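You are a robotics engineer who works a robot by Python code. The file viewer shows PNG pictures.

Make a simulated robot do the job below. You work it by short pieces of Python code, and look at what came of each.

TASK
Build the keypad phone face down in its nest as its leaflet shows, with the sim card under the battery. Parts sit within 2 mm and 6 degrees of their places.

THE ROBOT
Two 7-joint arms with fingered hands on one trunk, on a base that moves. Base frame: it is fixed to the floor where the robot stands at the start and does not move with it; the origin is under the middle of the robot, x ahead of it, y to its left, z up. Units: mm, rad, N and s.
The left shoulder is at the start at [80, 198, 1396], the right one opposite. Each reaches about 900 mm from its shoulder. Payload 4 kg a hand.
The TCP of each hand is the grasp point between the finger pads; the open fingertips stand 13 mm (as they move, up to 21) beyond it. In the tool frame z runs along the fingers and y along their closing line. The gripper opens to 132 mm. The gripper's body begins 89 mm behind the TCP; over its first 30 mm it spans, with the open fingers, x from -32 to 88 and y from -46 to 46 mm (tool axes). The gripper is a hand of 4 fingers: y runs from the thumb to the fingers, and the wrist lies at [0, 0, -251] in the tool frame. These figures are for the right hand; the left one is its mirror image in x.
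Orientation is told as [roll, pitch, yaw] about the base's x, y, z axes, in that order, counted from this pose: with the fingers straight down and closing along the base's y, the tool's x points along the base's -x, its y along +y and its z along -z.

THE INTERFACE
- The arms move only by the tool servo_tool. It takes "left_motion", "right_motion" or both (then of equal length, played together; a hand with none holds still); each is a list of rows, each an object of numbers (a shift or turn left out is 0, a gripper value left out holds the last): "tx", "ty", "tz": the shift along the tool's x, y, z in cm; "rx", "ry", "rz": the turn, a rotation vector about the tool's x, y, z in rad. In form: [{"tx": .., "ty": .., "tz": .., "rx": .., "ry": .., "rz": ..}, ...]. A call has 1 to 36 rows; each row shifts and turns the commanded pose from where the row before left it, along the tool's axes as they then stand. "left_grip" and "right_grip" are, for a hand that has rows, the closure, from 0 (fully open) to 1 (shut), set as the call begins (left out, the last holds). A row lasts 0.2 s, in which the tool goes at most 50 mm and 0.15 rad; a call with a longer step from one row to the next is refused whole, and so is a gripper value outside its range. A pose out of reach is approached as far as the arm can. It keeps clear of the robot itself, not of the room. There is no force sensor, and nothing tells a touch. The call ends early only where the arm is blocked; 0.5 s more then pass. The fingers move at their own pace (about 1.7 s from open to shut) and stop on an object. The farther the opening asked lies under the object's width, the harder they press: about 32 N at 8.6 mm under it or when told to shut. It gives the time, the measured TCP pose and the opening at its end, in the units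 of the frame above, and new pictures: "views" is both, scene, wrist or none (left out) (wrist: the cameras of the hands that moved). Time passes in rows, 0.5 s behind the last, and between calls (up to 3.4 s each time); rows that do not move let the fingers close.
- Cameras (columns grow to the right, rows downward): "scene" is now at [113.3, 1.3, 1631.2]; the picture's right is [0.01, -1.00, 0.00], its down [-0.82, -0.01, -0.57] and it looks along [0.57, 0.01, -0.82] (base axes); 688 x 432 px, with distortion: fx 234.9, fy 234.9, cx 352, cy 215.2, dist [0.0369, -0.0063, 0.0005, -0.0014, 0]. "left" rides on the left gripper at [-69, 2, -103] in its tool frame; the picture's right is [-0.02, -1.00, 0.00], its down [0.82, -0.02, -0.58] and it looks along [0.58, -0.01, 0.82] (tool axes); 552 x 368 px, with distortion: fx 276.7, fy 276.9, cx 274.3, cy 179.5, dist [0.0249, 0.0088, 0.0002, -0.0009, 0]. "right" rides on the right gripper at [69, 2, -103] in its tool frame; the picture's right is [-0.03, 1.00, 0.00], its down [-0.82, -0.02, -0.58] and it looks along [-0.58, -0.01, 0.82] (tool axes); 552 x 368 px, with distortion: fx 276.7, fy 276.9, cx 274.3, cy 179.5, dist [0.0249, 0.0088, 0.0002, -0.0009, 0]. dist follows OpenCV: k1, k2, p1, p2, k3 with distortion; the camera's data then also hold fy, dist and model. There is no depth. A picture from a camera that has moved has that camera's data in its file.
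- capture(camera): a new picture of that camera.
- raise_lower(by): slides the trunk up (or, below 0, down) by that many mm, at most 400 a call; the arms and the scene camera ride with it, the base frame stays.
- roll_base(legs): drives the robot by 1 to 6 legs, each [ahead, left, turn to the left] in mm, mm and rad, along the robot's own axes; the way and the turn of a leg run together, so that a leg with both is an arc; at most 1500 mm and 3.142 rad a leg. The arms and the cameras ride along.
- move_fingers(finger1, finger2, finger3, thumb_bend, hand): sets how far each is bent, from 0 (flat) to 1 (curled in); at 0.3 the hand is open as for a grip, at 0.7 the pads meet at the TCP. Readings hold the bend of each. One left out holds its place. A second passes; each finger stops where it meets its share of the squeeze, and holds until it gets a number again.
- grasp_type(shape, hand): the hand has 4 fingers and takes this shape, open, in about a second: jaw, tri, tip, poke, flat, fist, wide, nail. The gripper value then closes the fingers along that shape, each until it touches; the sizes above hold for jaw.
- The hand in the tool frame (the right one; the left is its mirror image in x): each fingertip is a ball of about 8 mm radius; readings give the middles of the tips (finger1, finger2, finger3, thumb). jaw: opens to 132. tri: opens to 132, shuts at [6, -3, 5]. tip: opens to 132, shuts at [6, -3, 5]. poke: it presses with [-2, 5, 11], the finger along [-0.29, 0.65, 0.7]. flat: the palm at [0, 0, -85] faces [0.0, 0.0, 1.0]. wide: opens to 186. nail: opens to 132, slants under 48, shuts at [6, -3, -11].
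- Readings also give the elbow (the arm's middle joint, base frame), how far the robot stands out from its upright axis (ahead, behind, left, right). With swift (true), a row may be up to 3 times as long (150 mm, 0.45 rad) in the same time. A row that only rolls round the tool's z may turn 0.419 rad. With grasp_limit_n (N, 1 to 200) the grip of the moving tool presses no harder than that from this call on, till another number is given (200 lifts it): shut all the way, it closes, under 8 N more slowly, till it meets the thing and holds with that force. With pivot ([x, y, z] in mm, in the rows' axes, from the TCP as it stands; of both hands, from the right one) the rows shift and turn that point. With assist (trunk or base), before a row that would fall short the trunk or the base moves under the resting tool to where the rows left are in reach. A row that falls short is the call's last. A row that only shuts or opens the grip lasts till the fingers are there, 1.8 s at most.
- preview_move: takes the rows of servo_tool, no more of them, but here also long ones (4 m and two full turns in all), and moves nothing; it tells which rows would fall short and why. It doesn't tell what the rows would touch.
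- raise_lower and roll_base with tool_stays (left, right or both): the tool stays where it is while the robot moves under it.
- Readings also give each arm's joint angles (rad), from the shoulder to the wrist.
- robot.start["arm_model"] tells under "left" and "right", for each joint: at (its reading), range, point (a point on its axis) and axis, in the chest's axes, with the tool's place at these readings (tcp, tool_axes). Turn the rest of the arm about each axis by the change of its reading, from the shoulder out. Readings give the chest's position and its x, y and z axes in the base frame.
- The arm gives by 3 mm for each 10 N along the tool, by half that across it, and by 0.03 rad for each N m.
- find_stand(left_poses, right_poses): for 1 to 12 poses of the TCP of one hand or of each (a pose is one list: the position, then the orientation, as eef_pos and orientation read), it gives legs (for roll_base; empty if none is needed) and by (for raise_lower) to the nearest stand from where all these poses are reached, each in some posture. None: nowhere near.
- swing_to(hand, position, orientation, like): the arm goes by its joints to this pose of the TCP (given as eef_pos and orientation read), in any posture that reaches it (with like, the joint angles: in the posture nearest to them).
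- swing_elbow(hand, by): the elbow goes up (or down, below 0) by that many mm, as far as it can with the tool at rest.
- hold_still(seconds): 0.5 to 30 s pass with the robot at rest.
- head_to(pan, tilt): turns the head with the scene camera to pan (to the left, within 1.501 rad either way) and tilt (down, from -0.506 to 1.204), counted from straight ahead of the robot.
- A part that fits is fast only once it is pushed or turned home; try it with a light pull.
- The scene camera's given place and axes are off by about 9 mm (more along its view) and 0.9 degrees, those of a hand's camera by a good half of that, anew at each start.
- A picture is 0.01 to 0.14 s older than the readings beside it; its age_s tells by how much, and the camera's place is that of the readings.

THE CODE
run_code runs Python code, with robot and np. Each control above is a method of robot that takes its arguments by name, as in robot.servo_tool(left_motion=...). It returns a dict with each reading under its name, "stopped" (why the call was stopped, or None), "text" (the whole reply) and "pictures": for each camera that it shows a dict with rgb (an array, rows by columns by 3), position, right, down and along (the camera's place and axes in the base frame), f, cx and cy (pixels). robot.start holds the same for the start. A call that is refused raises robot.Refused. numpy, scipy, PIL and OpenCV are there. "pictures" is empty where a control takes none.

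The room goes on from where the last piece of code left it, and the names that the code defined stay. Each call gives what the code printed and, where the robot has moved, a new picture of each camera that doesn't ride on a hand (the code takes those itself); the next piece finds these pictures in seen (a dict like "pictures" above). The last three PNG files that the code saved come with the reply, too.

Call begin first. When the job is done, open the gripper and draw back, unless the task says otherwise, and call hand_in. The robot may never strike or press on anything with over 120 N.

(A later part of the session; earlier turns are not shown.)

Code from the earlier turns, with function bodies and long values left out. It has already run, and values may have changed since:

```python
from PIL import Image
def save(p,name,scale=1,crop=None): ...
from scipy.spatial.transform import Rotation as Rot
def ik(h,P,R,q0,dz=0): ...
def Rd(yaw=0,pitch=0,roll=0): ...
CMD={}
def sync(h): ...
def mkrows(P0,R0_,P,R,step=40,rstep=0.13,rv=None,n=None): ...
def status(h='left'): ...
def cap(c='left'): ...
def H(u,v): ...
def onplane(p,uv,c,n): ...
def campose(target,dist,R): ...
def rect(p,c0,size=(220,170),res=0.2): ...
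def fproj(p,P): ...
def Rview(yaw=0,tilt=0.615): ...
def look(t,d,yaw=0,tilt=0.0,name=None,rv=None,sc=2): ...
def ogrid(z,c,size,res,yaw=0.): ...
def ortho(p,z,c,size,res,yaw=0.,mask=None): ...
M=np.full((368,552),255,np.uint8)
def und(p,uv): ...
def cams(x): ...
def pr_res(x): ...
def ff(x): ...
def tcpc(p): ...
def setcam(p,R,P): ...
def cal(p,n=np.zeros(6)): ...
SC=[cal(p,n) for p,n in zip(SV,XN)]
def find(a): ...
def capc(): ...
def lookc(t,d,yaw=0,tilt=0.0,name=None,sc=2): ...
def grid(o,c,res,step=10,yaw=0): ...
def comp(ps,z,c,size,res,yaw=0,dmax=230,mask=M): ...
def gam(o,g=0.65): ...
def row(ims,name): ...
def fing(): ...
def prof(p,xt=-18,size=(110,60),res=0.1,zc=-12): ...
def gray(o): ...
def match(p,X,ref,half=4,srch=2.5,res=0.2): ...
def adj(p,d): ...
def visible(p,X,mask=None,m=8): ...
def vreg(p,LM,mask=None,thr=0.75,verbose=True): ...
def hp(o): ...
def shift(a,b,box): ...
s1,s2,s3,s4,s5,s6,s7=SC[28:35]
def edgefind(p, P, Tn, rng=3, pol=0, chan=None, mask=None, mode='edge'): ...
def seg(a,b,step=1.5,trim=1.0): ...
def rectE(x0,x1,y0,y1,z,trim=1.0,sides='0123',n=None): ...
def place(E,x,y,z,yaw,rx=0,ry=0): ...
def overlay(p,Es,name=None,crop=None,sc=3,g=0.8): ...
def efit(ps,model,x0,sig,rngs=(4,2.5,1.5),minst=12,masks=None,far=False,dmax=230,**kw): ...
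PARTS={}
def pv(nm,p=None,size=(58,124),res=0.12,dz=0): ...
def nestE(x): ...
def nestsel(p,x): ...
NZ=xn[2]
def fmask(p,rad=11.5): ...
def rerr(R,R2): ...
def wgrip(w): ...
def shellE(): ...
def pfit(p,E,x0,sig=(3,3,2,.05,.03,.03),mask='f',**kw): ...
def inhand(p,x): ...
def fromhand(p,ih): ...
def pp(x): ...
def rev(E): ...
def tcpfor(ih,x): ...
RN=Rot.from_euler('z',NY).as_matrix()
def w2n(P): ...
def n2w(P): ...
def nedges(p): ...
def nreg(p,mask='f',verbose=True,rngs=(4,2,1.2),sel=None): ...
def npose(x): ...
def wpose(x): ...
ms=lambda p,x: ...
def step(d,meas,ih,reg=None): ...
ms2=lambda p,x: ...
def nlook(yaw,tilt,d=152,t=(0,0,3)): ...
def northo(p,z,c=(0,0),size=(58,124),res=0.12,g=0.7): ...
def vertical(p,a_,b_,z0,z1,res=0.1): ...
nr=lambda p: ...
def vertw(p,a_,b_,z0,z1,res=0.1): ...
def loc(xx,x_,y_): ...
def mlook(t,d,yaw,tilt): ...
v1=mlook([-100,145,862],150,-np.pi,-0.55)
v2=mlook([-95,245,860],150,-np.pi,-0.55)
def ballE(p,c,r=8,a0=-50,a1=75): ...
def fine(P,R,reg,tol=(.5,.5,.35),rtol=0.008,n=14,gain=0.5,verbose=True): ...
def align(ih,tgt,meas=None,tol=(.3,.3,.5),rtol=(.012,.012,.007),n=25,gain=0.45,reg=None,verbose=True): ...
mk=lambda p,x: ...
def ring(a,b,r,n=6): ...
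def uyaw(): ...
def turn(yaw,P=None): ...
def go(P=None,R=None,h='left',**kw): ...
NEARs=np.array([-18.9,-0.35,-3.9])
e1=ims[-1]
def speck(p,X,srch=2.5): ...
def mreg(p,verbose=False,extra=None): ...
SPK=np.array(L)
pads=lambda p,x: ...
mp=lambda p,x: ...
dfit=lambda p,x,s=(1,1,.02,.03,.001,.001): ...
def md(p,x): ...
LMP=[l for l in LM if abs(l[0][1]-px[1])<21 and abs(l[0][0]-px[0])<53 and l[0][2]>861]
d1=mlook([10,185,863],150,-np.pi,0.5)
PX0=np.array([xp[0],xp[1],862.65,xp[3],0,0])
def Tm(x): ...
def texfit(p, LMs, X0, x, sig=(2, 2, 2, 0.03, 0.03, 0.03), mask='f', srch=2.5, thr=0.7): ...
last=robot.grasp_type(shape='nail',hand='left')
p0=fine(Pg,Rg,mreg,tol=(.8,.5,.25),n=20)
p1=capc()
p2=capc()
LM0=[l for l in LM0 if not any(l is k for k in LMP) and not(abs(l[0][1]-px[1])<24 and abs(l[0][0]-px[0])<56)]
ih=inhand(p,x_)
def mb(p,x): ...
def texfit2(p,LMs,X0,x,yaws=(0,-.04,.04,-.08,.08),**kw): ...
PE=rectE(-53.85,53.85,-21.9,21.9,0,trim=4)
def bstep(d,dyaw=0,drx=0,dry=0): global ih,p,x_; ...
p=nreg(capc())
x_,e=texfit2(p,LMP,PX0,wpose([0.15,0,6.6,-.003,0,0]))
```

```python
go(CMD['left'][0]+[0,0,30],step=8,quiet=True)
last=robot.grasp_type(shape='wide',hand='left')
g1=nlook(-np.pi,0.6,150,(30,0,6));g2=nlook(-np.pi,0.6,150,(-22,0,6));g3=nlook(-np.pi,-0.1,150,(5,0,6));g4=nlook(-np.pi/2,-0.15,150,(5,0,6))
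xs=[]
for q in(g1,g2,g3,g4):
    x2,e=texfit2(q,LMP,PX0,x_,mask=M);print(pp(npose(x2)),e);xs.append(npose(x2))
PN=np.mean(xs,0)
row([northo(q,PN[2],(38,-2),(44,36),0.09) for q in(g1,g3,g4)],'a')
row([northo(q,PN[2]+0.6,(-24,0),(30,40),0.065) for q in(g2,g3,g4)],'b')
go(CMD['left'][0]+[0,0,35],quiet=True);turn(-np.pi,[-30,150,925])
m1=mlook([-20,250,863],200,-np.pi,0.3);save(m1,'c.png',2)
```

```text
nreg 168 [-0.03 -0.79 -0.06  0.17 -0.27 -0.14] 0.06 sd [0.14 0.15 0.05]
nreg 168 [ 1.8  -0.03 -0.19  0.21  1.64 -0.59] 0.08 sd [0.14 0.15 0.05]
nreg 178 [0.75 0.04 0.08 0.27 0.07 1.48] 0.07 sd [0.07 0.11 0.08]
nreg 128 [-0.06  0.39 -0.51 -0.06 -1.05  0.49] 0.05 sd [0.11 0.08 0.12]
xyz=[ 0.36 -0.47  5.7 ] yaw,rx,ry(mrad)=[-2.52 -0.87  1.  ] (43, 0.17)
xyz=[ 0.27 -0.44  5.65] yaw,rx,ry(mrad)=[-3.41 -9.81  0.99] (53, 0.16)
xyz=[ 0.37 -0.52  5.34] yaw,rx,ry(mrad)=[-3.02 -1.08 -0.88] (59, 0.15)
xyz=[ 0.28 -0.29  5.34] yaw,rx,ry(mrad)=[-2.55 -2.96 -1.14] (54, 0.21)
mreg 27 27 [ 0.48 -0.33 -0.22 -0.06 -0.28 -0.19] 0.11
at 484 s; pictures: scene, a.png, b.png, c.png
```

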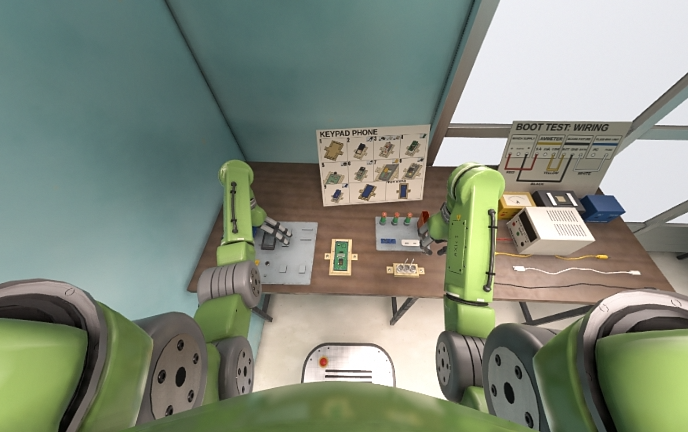

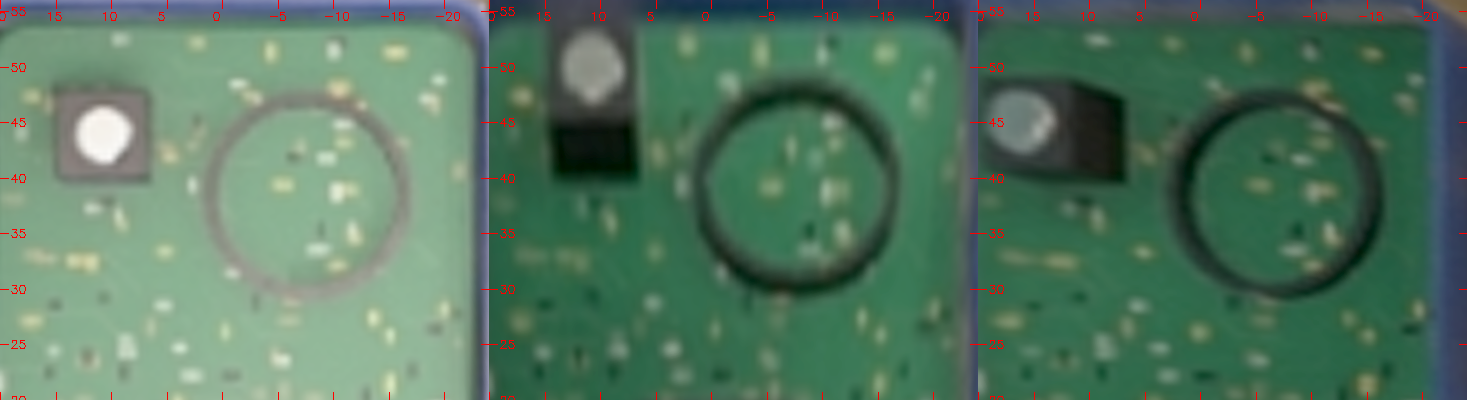

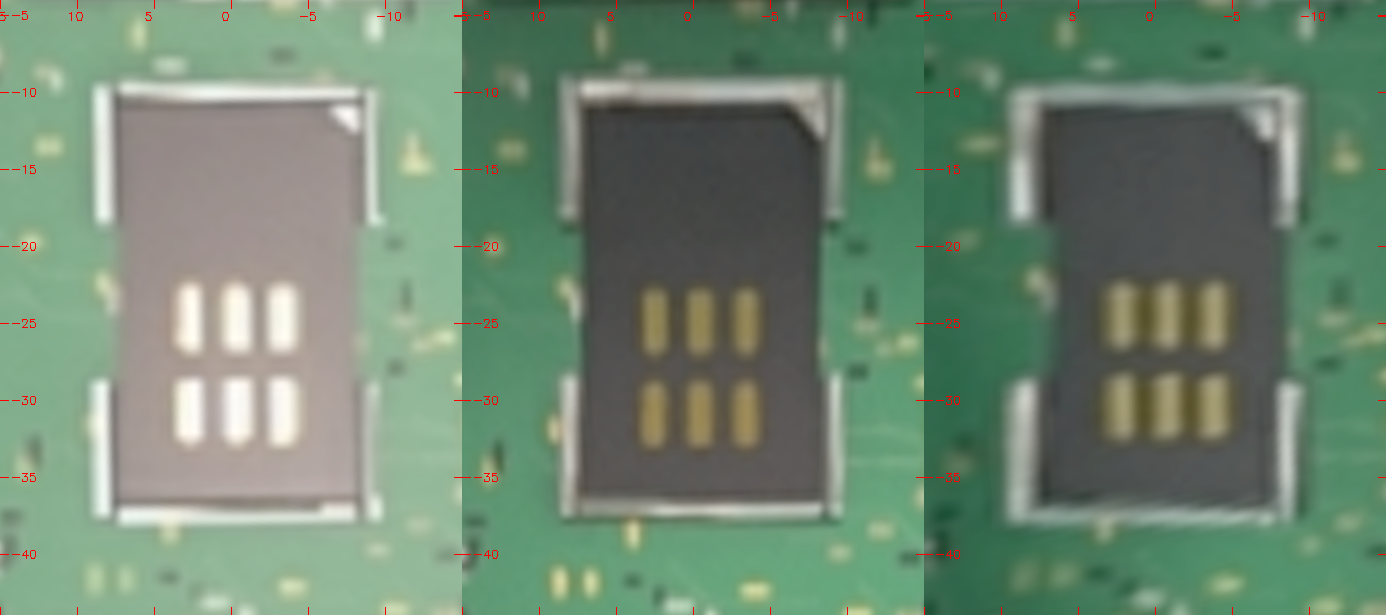

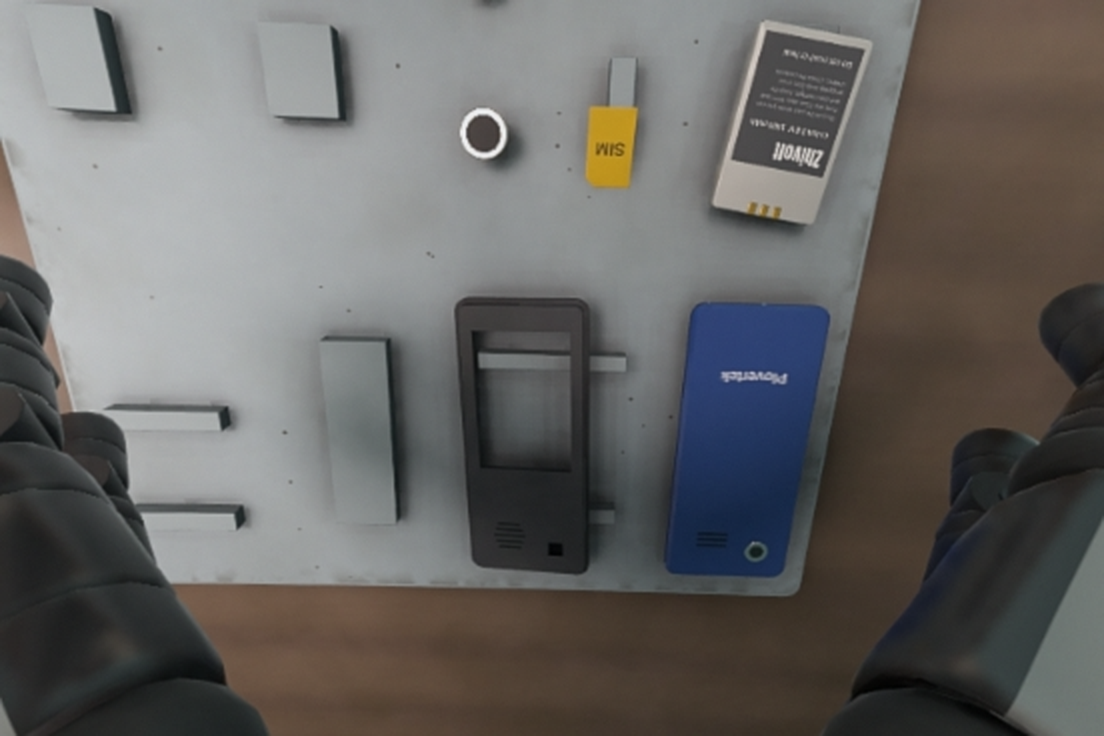

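```python
cm_=(0,252)
row([grid(gam(ortho(q,867.3,cm_,(76,130),0.26)),cm_,0.26) for q in (d1,p0,p1,p2,m1)],'a')
print([q['T'][0] for q in(p0,p1,p2)])
```

```text
[array([ 11.18, 184.3 , 858.15]), array([ 11.46, 183.82, 859.48]), array([ 12.43, 183.93, 872.87])]
at 484 s; pictures: a.png
```

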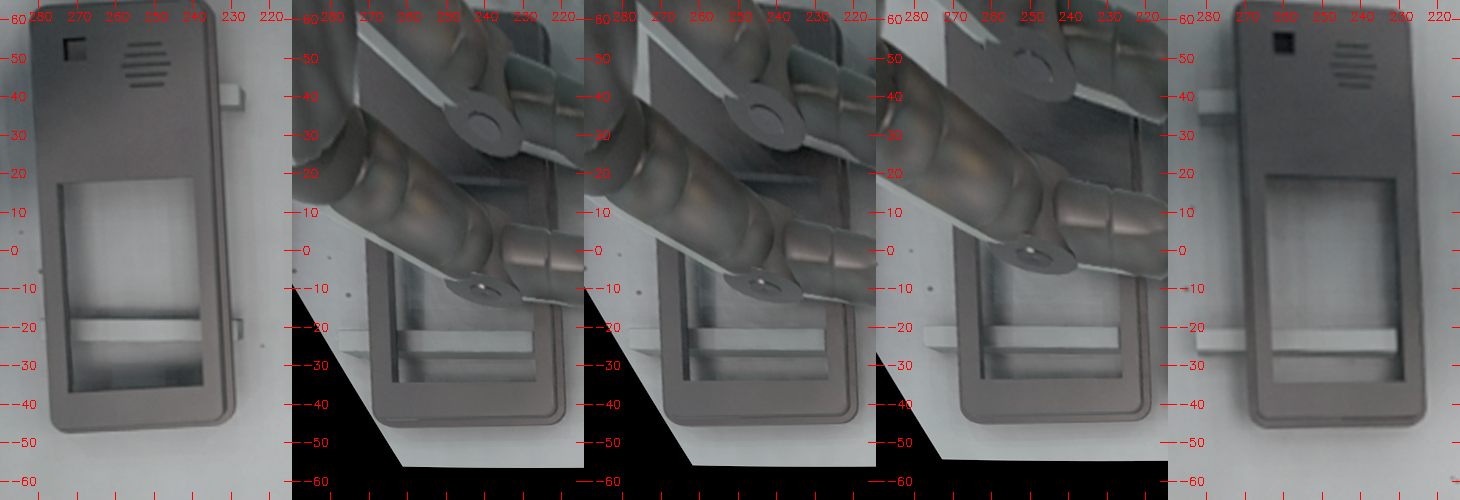

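```python
def shape(s):
    P=CMD['left'][0]
    if P[2]<905: go([P[0],P[1],908],step=10,quiet=True)
    global last
    last=robot.grasp_type(shape=s,hand='left')
def circ(r,n=24,z=0):
    a_=np.linspace(0,2*np.pi,n,endpoint=False);return np.c_[r*np.cos(a_),r*np.sin(a_),np.full(n,z),-np.sin(a_),np.cos(a_),np.zeros(n)]
LM0=[l for l in LM0 if not(225<l[0][1]<290 and l[0][0]>-50)]
sv=[m1,s2,s3,s6,SC[8],SC[12],SC[17],e1,v1,v2]
SPX,e=efit(sv,lambda x:place(circ(x[3]),*x[:3],0),[-96,233,865,5.5],[2,2,2,1],pol=1,masks=M);print(SPX,e)
SPO,e=efit([m1],lambda x:place(circ(x[3]),*x[:3],0),[*SPX[:3],7.5],[.1,.1,.01,1],pol=-1,rngs=(2,1.5),masks=M);print(SPO,e)
RG_,e=efit([g1,g3,g4],lambda x:place(np.vstack([circ(x[3],36),rev(circ(x[4],36))]),*n2w(x[:3]),0),[38.3,-7.5,6.5,9.2,8.1],[1,1,1,1,1],pol=1,chan=(-1,1,0),rngs=(2,1.5));print(RG_,e)
Image.fromarray(np.concatenate([vertw(q,(-96,248),(-96,218),853,871,0.04)[:,:740] for q in(v1,v2)],1)).save('a.png')
```

```text
[-97.38 233.4  866.03   5.48] (226, 0.11)
[-97.33 233.42 866.03   7.18] (24, 0.07)
[38.34 -7.55  6.29  9.71  7.54] (203, 0.3)
at 484 s; pictures: a.png
```

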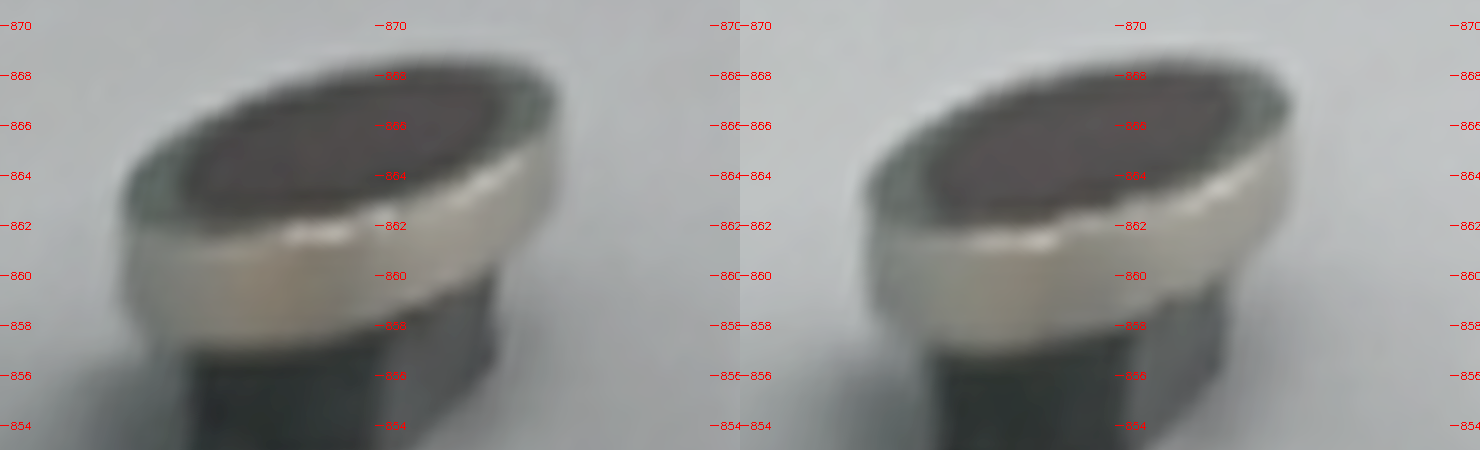

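```python
turn(-3*np.pi/2,[-90,225,930]);shape('nail')
Rg=Rd(-3*np.pi/2);Pg=np.array([-97.35,233.4,864.3])-Rg@NEARs
go(grip=wgrip(15),wait=8,quiet=True);go(Pg+[0,0,20],Rg,step=10,wait=2);fing()
SX0=np.array([-97.35,233.4,866.0,0,0,0]);SE=circ(5.48,24)
sfit=lambda p,x,s=(1,1,.02,.001,.001,.001):pfit(p,SE,x,sig=s,pol=1,minst=10,rngs=(3,2,1.5))
p=fine(Pg+[0,0,6],Rg,mreg,tol=(.8,.8,1));p=mreg(capc(),True);x0,e=sfit(p,SX0);print(pp(x0),e)
overlay(p,[place(SE,*x0),SPK],'a',None,2)
```

```text
left P=[-96.33 216.49 877.2 ] rpy=[0.005, 0.002, 1.568] w=13.7 err=[ 1.37  1.99 -3.2 ] rerr=[-0.002, 0.005, -0.003] q=[0.23, -0.3, 0.614, 1.492, 0.829, -2.278, -2.55] stop=None
nail 13.7 [0.71, 0.71, 0.71, 0.55] [[-17.4, 15.7, -11.2], [18.0, 15.1, -10.9], [18.3, -14.8, -11.1], [-19.2, -16.1, -10.1]]
  fine 0 [ -0.25  -1.72 -11.28] [ 3.16 -3.2   3.51]
  fine 1 [-0.35  0.2  -0.58] [ 2.85 -4.87  1.08]
mreg 10 9 [ 0.14  0.02 -0.06  0.04  0.03  0.29] 0.2
xyz=[-97.37 233.37 866.  ] yaw,rx,ry(mrad)=[-0.   -0.05  0.  ] (24, 0.1)
at 496 s; pictures: scene, a.png
```

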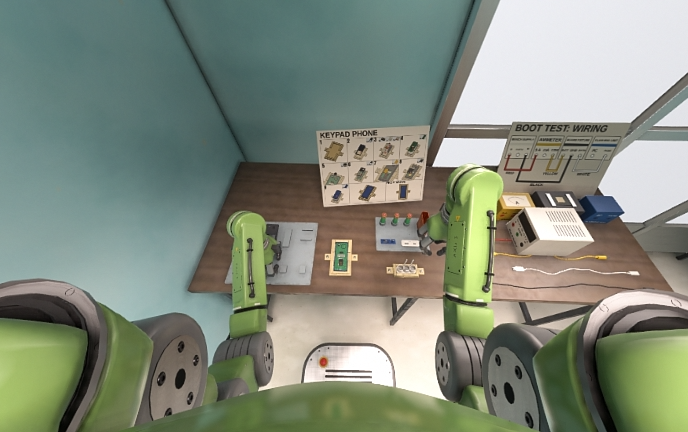

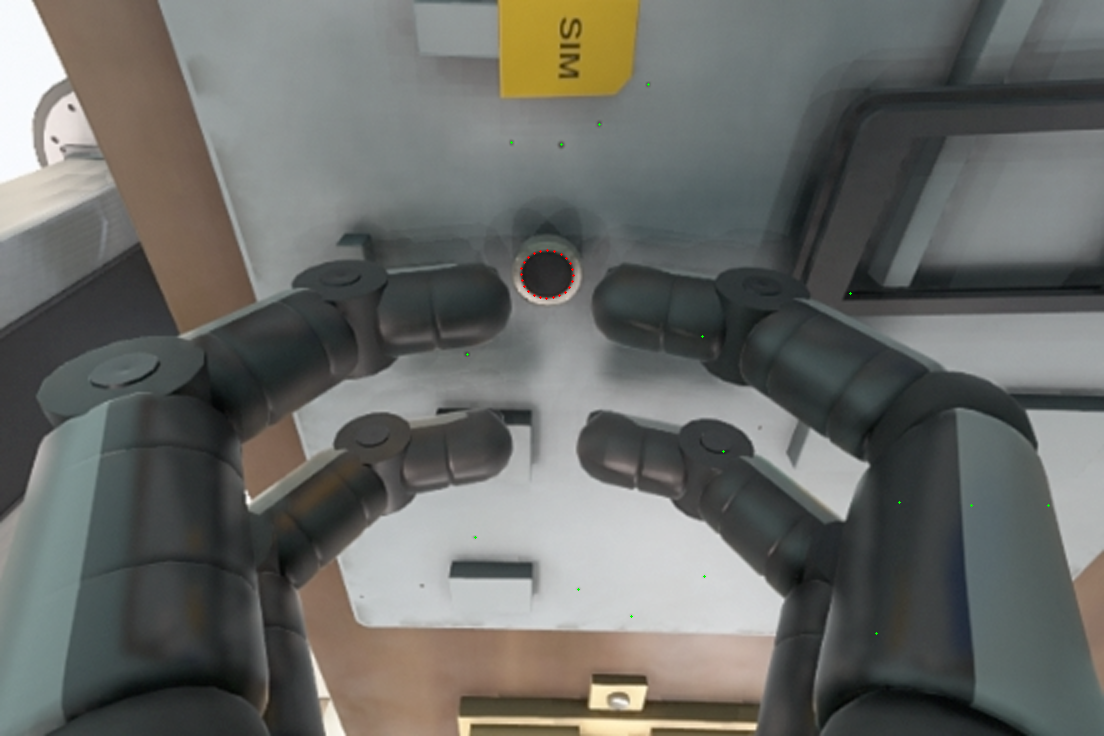

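```python
p0=fine(Pg,Rg,mreg,tol=(.6,.6,.35),rtol=0.01,n=20)
x0,e=sfit(p0,SX0);print(pp(x0),e);ih0=inhand(p0,x0);print(ih0[0])
go(grip=1,lim=5,wait=6,quiet=True);fing()
p1=mreg(capc());x_,e=sfit(p1,SX0);print(pp(x_),e,p1['T'][0]-Pg);ih=inhand(p1,x_);print(ih[0])
go(CMD['left'][0]+[0,0,16],step=5,wait=1,quiet=True);fing()
p2=capc();x2,e=sfit(p2,fromhand(p2,ih));print(pp(x2),e,inhand(p2,x2)[0])
cr=(235,110,315,190)
row([overlay(p0,[place(SE,*x0)],crop=cr,sc=6),overlay(p1,[place(SE,*x_)],crop=cr,sc=6),overlay(p2,[place(SE,*x2)],crop=cr,sc=6)],'a')
```

```text
fine 0 [-0.35  0.21 -6.59] [ 2.84 -4.87  1.04]
  fine 1 [-0.07  0.17 -1.52] [ 2.62 -3.49  0.35]
  fine 2 [-0.02 -0.    0.06] [ 2.7  -3.64  0.12]
xyz=[-97.36 233.31 866.  ] yaw,rx,ry(mrad)=[ 0.   -0.08 -0.  ] (24, 0.12)
[-18.79  -0.3   -5.71]
nail 4.9 [0.72, 0.76, 0.76, 0.57] [[-18.2, 11.7, -10.3], [17.6, 6.1, -11.8], [18.5, -6.2, -12.2], [-19.0, -12.8, -10.5]]
xyz=[-97.01 233.21 866.  ] yaw,rx,ry(mrad)=[ 0.   -0.03  0.  ] (13, 0.06) [-0.06 -0.05  0.44]
[-18.75  -0.72  -5.2 ]
nail 4.2 [0.72, 0.76, 0.76, 0.57] [[-18.2, 11.7, -10.3], [17.6, 6.1, -11.8], [18.5, -6.2, -12.2], [-19.4, -13.1, -10.0]]
xyz=[-98.55 232.11 879.7 ] yaw,rx,ry(mrad)=[-1.84 -1.3  -2.19] (13, 0.05) [-18.83  -0.8   -5.2 ]
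at 500 s; pictures: scene, a.png
```

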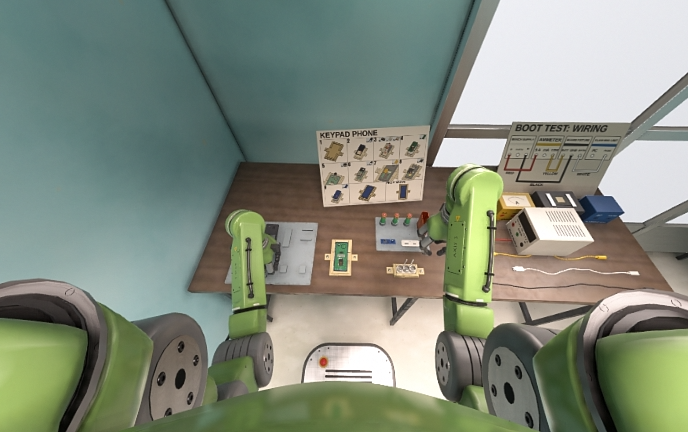

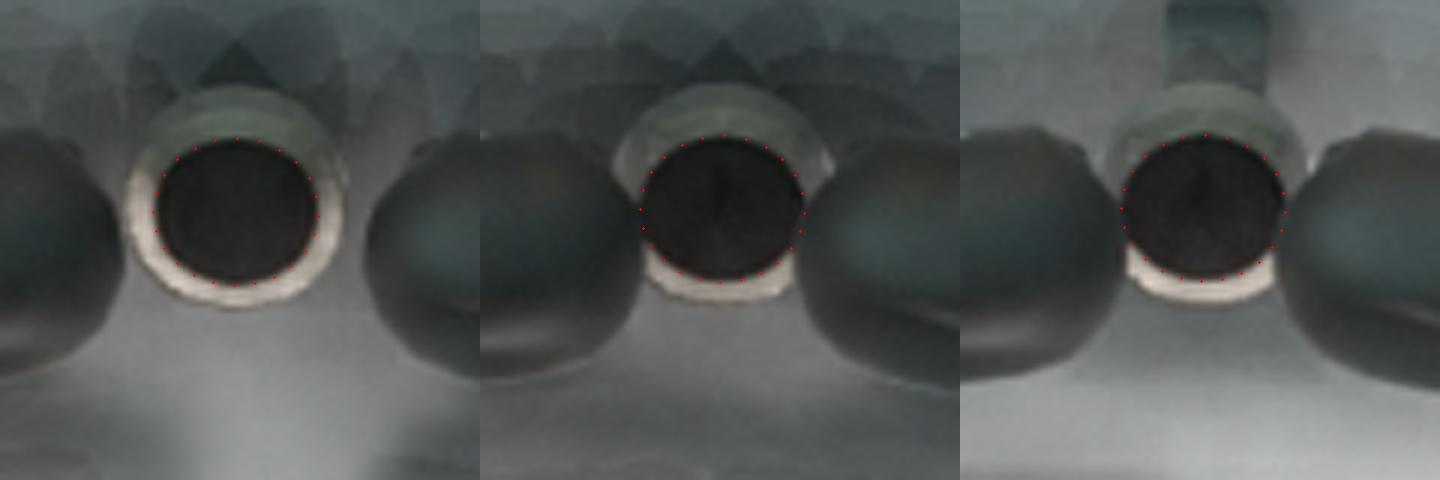

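```python
ih=inhand(p2,x2)
ST=np.array([38.34,-7.55,12.6,0,0,0]);P,R=tcpfor(ih,wpose(ST))
go(CMD['left'][0]+[0,0,14],step=8,quiet=True);go(P+[0,0,25],R,step=25,quiet=True);go(P+[0,0,5],R,step=6,wait=2)
def msp(p,x):
    y,e=sfit(p,x)
    if e[0]<8 or abs(y[:2]-x[:2]).max()>0.8: raise RuntimeError(f'slip {y-x} {e}')
    return y
p,x_,ok=align(ih,ST,msp,tol=(.35,.35,.7),rtol=(.02,.02,.1),n=14)
xb,e=texfit(p,LMP,PX0,wpose(PN));print('pcb',pp(npose(xb)),e,pp(PN))
overlay(p,[place(SE,*x_),place(circ(8.1,36),*n2w([38.34,-7.55,7]),0),p['nE']],'a',(130,20,420,310),3.5)
```

```text
left P=[-26.68 -48.03 871.9 ] rpy=[0.005, 0.004, 1.568] w=4.2 err=[-1.2   2.68  0.37] rerr=[-0.002, 0.002, 0.004] q=[-0.435, 0.047, 0.583, 1.072, 0.724, -2.103, -1.993] stop=None
  al 0 xyz=[36.94 -6.3  17.47] yaw,rx,ry(mrad)=[ 5.46 -3.17  2.07] cmdz 12.4 tcpz 12.4
  al 1 xyz=[37.9  -6.59 13.02] yaw,rx,ry(mrad)=[ 5.47 -3.23  1.71] cmdz 8.1 tcpz 7.9
  al 2 xyz=[37.83 -7.33 12.18] yaw,rx,ry(mrad)=[ 3.95 -3.    1.48] cmdz 7.9 tcpz 7.1
  al 3 xyz=[39.03 -7.19 13.28] yaw,rx,ry(mrad)=[ 5.36 -4.03  1.12] cmdz 8.1 tcpz 8.2
  al 4 xyz=[37.52 -7.05 12.68] yaw,rx,ry(mrad)=[ 5.6  -5.29  1.16] cmdz 7.7 tcpz 7.6
  al 5 xyz=[38.63 -7.82 12.16] yaw,rx,ry(mrad)=[ 2.76 -3.61  0.16] cmdz 7.7 tcpz 7.1
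  al 6 xyz=[38.51 -8.3  12.33] yaw,rx,ry(mrad)=[ 3.   -3.58  0.19] cmdz 7.7 tcpz 7.2
  al 7 xyz=[38.44 -7.64 12.81] yaw,rx,ry(mrad)=[ 4.52 -4.56 -0.16] cmdz 7.7 tcpz 7.7
  al 8 xyz=[38.47 -7.65 12.82] yaw,rx,ry(mrad)=[ 4.38 -4.47 -0.11] cmdz 7.7 tcpz 7.7
pcb xyz=[ 0.33 -0.62  5.33] yaw,rx,ry(mrad)=[-2.22  1.05 -0.21] (26, 0.23) xyz=[ 0.32 -0.43  5.51] yaw,rx,ry(mrad)=[-2.87 -3.68 -0.01]
at 510 s; pictures: scene, a.png
```

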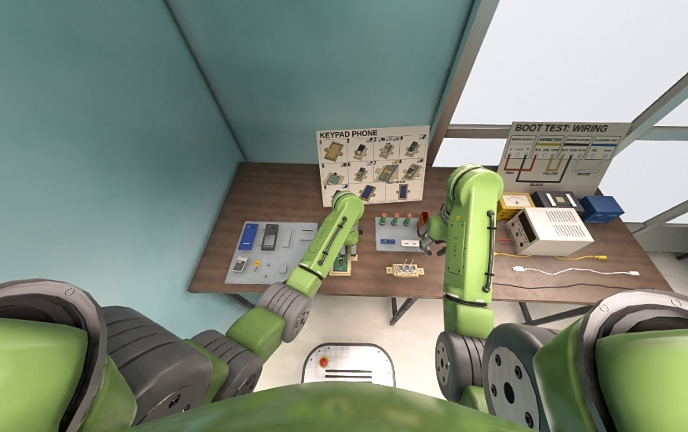

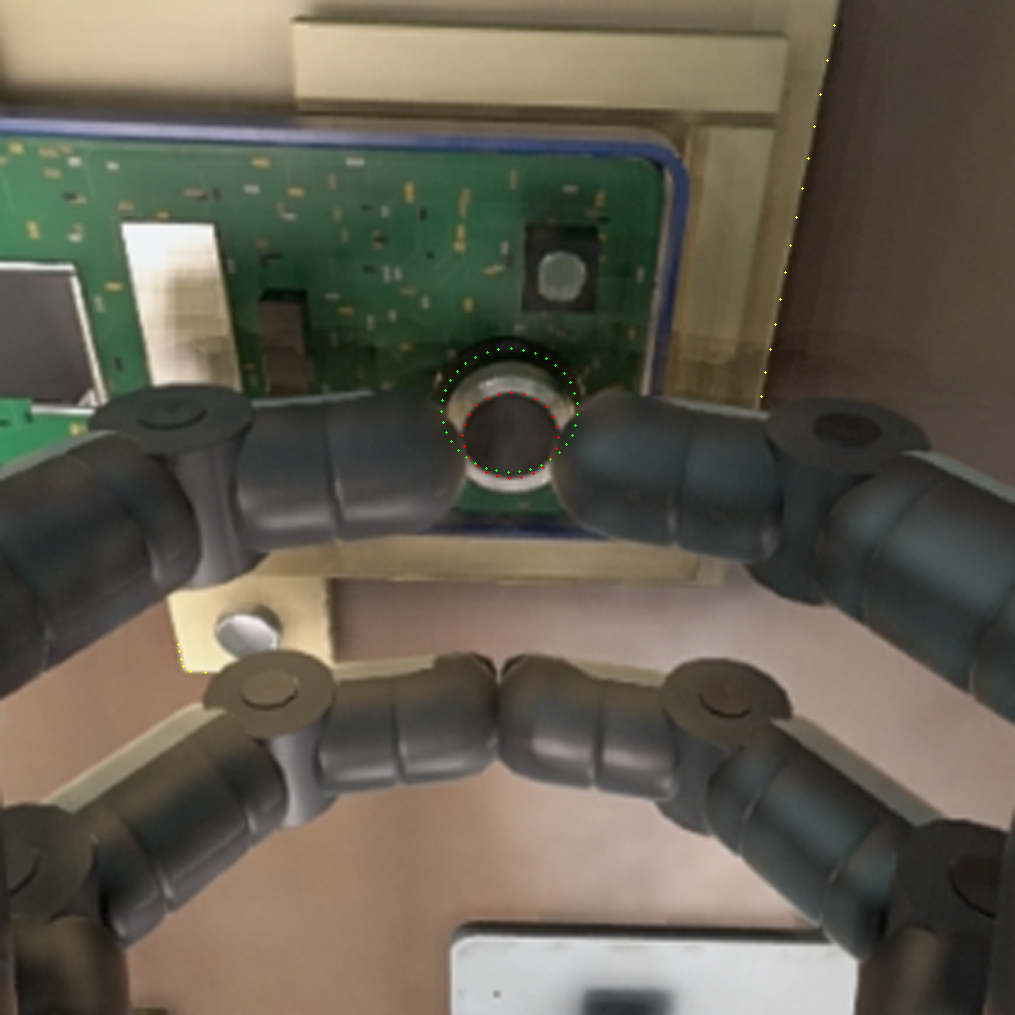

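```python
for i in range(4):
    e=ST-npose(x_)
    if npose(x_)[2]<10.7: break
    p,x_=step([.3*e[0],.3*e[1],-1.1],msp,ih)
e=ST-npose(x_);print(e)
if abs(e[0])<0.6 and abs(e[1])<0.6:
    go(grip=wgrip(13),wait=3,quiet=True);fing()
    p=nreg(capc());x_,e=sfit(p,wpose([38.34,-7.55,9.7,0,0,0]));print(pp(npose(x_)),e)
overlay(p,[place(SE,*x_),place(circ(8.1,36),*n2w([38.34,-7.55,7]),0)],'a',(200,70,350,210),7)
```

```text
part xyz=[38.51 -7.94 11.13] yaw,rx,ry(mrad)=[ 4.69 -5.78  1.48] slip [0.12 0.1  0.  ] cmdz 865.7 tcpz 865.2 4.2
  part xyz=[38.46 -7.82 10.5 ] yaw,rx,ry(mrad)=[ 4.74 -4.33  1.86] slip [0.12 0.1  0.  ] cmdz 864.6 tcpz 864.5 4.2
[-0.12  0.27  2.1  -0.    0.   -0.  ]
nail 12.5 [0.71, 0.72, 0.72, 0.56] [[-18.0, 15.0, -9.7], [18.4, 14.3, -11.2], [17.9, -13.7, -11.2], [-19.1, -15.4, -10.0]]
nreg 17 [ 0.13 -0.    0.62  0.03 -0.01 -0.49] 0.08 sd [0.14 0.7  0.18]
xyz=[38.46 -7.61  9.7 ] yaw,rx,ry(mrad)=[-0.   -0.05  0.  ] (24, 0.12)
at 513 s; pictures: scene, a.png
```

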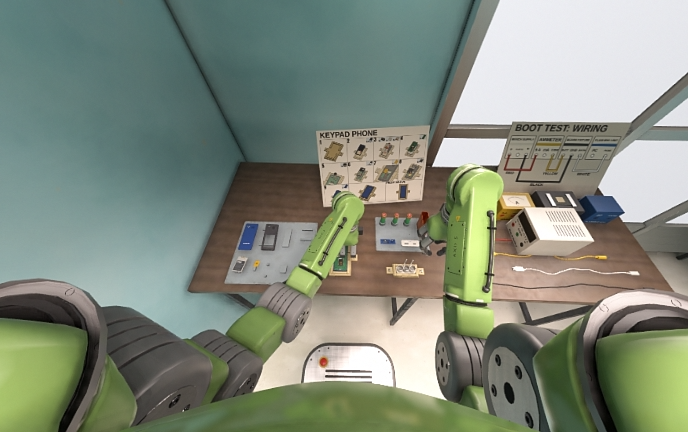

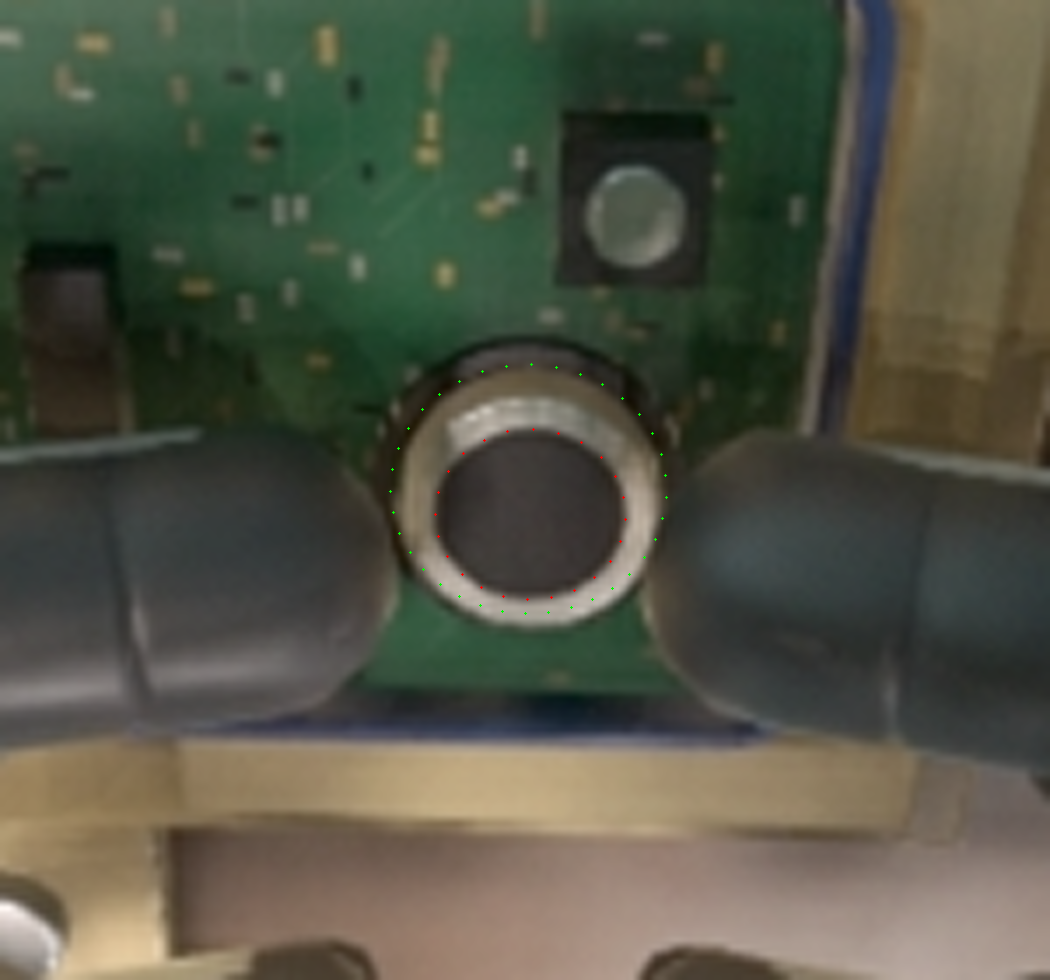

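```python
go(CMD['left'][0]+[0,0,12],step=4,quiet=True);shape('wide')
h1=nlook(-3*np.pi/2,-0.15,155,(20,0,6));h2=nlook(-np.pi,0.55,152,(30,0,6));h3=nlook(-np.pi,-0.15,155,(20,0,6))
x_,e=efit([h1,h2,h3],lambda x:place(SE,*x),wpose([38.34,-7.55,9.7,0,0,0]),(1,1,1.5,.001,.1,.1),pol=1,rngs=(3,2,1.5));print(pp(npose(x_)),e)
row([northo(q,9.7,(38,-2),(44,36),0.09) for q in(h1,h2,h3)],'a')
go(CMD['left'][0]+[0,0,35],quiet=True);turn(-np.pi,[0,170,930])
def mlook(t,d,yaw,tilt):
    Rv=Rview(yaw,tilt);P=campose(t,d,Rv)
    lo=min((P+Rv@np.array(t_))[2] for t_ in last['left_fingertips'])-9.5
    if lo<880: P[2]+=880-lo
    go(P,Rv,wait=2,quiet=True);p=mreg(capc(),True);return p
m2=mlook([10,247,868],152,-np.pi,0.55);m3=mlook([10,250,866],150,-np.pi,-0.2)
turn(-np.pi/2,[0,200,930]);m4=mlook([10,250,866],140,-np.pi/2,-0.5)
save(m4,'b.png',2);print(m4['position'])
mx=np.array([8.7,247,867.3,0.02]);row([grid(gam(ortho(q,z,mx,(62,126),0.13)),mx,0.13) for q,z in((m2,870),(m3,870),(m4,870))],'c')
```

```text
nreg 108 [ 0.64  1.25  0.43  0.04 -0.55  0.43] 0.04 sd [0.14 0.09 0.12]
nreg 143 [ 0.21  0.65 -1.07  0.53  0.37 -0.75] 0.05 sd [0.15 0.15 0.06]
nreg 175 [ 0.08  0.23 -0.76  0.37  1.3  -0.29] 0.05 sd [0.07 0.11 0.08]
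xyz=[38.53 -7.62  9.57] yaw,rx,ry(mrad)=[  0.    26.58 -17.25] (72, 0.06)
mreg 19 18 [-0.03  0.22 -0.51  0.95  0.32  0.15] 0.15
mreg 14 14 [-0.39 -0.75  1.02  0.57  0.34 -0.7 ] 0.14
mreg 14 12 [ 0.25 -0.29 -0.79  0.07 -0.68  0.65] 0.21
[ 11.42 124.26 942.83]
at 536 s; pictures: scene, a.png, b.png, c.png
```

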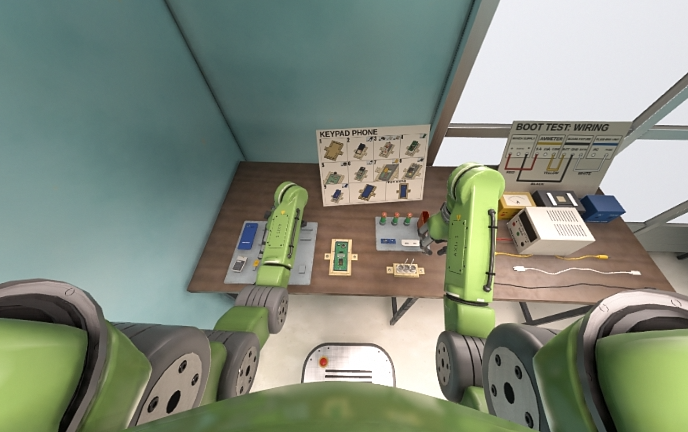

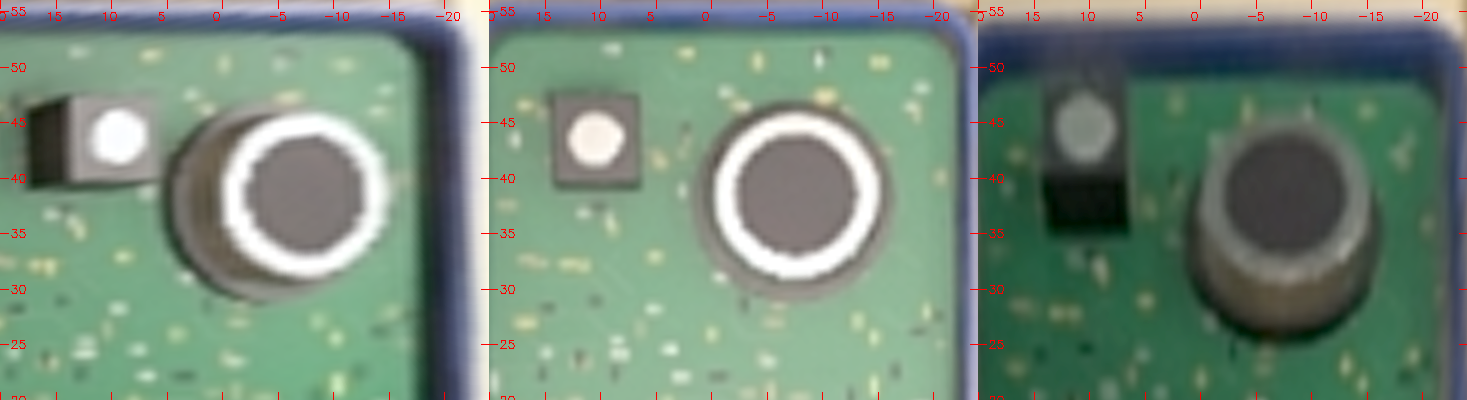

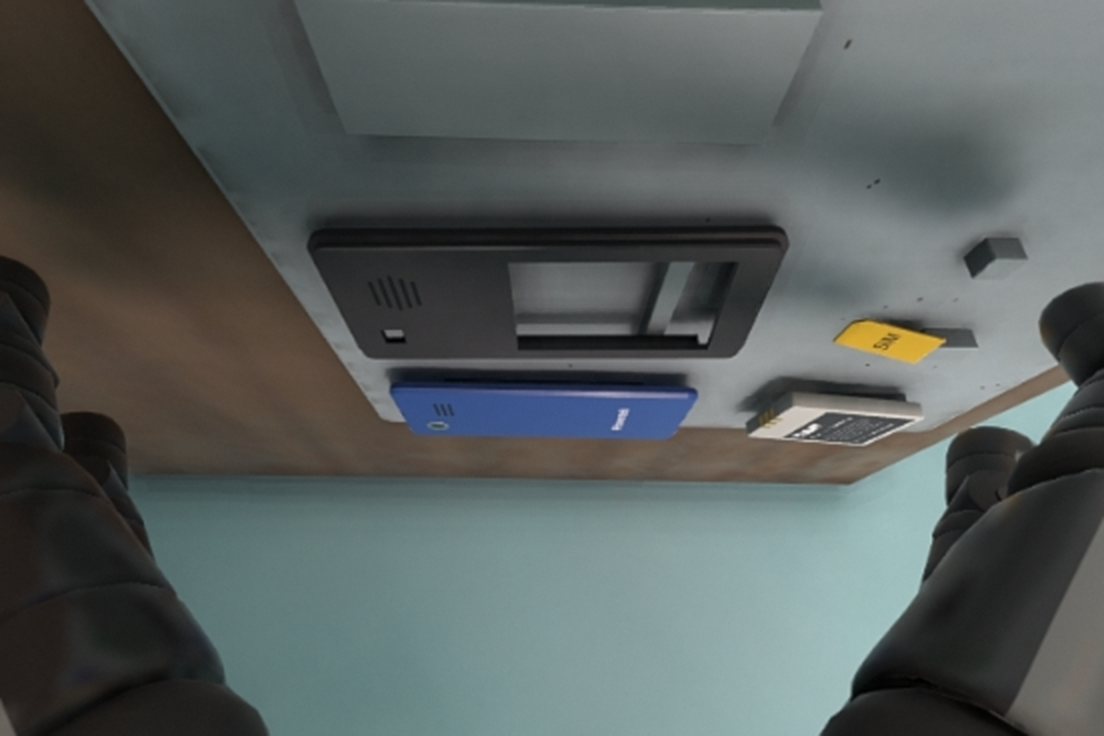

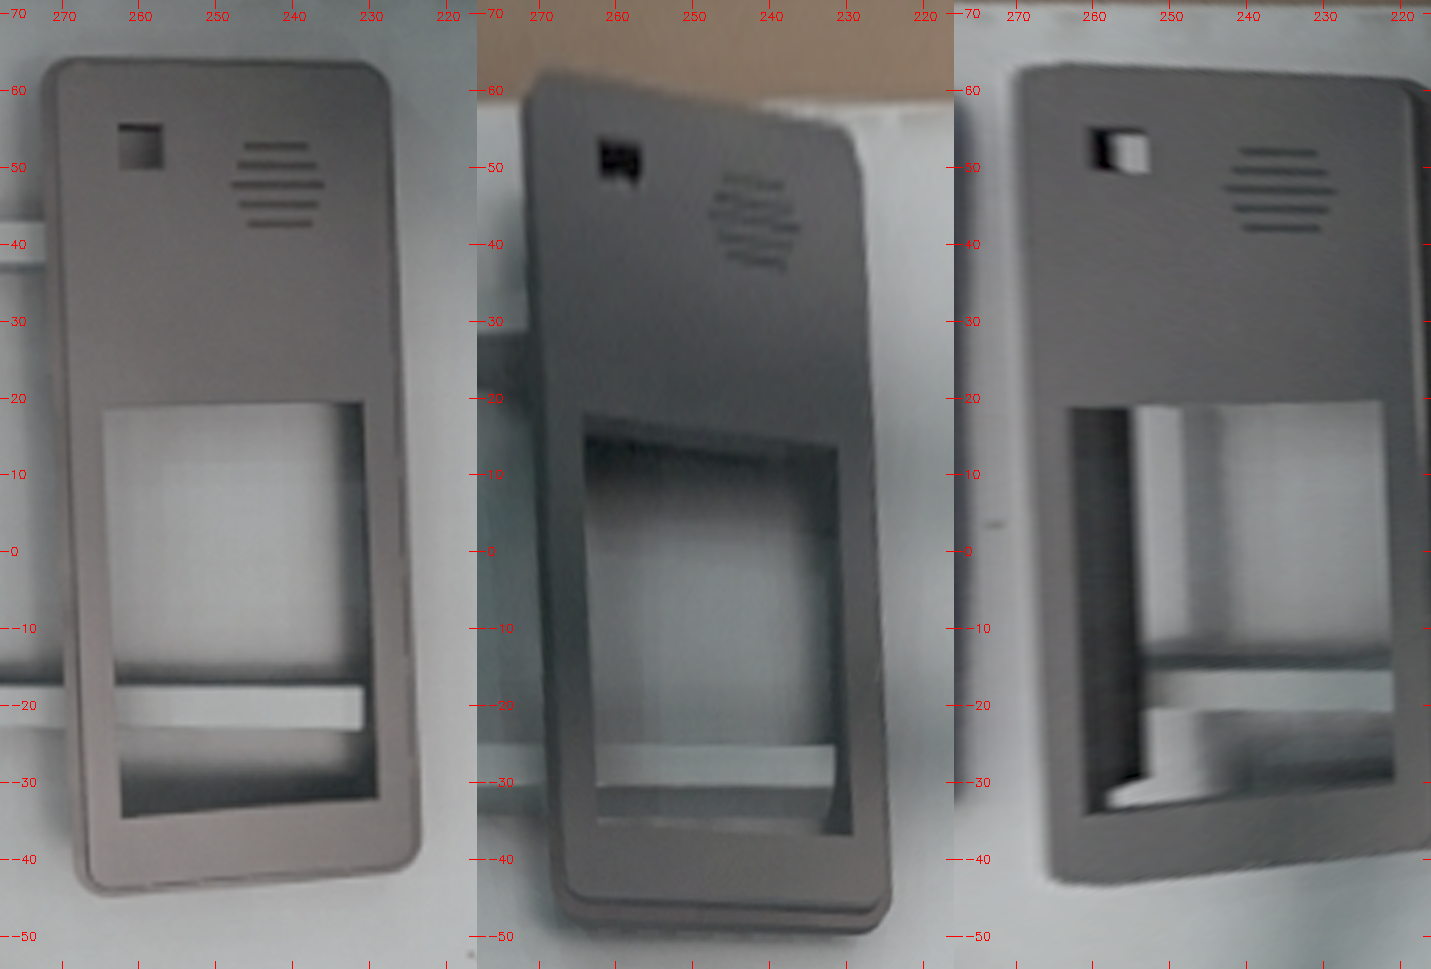

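```python
mx=PARTS['mid'];mv=[SC[i] for i in (1,2,3,6,7,8,9,12,13,16,17,18)]+[d1]
def midE(x,which='wt'):
    E=[]
    if 'w' in which: E.append(rev(rectE(x[0],x[1],-x[2],x[2],x[3],n=14,trim=2)))
    if 't' in which: E.append(rectE(-x[4],x[4],-x[5],x[5],x[3],n=14,trim=5))
    return np.vstack(E)
xm,e=efit(mv,lambda x:place(midE(x,'w'),*mx[:4]),[-44.5,10,17.4,2.5,54.3,22.3],[1,1,1,1,1,1],masks=M,far=True,rngs=(3,2,1.5));print(xm,e)
ims=[vertw(SC[8],loc(mx,-62,-24),loc(mx,0,-24),853,874,0.05)[:,:1200],vertw(v1,loc(mx,-56,30),loc(mx,-56,-31),853,874,0.05)[:,:1200]]
Image.fromarray(np.concatenate(ims,0)).save('a.png')
q=SC[7];print(q['position'])
row([grid(gam(ortho(q,mx[2]+xm[3],mx,(58,124),0.12,mx[3]),0.6),mx,0.12,yaw=1) for q in (SC[6],d1,SC[13])],'b')
overlay(m4,[],'c',(140,100,410,200),5,0.55)
```

```text
[-45.01   8.89  17.47   2.39  54.3   22.3 ] (159, 0.1)
[  63.02  134.49 1025.39]
at 536 s; pictures: a.png, b.png, c.png
```

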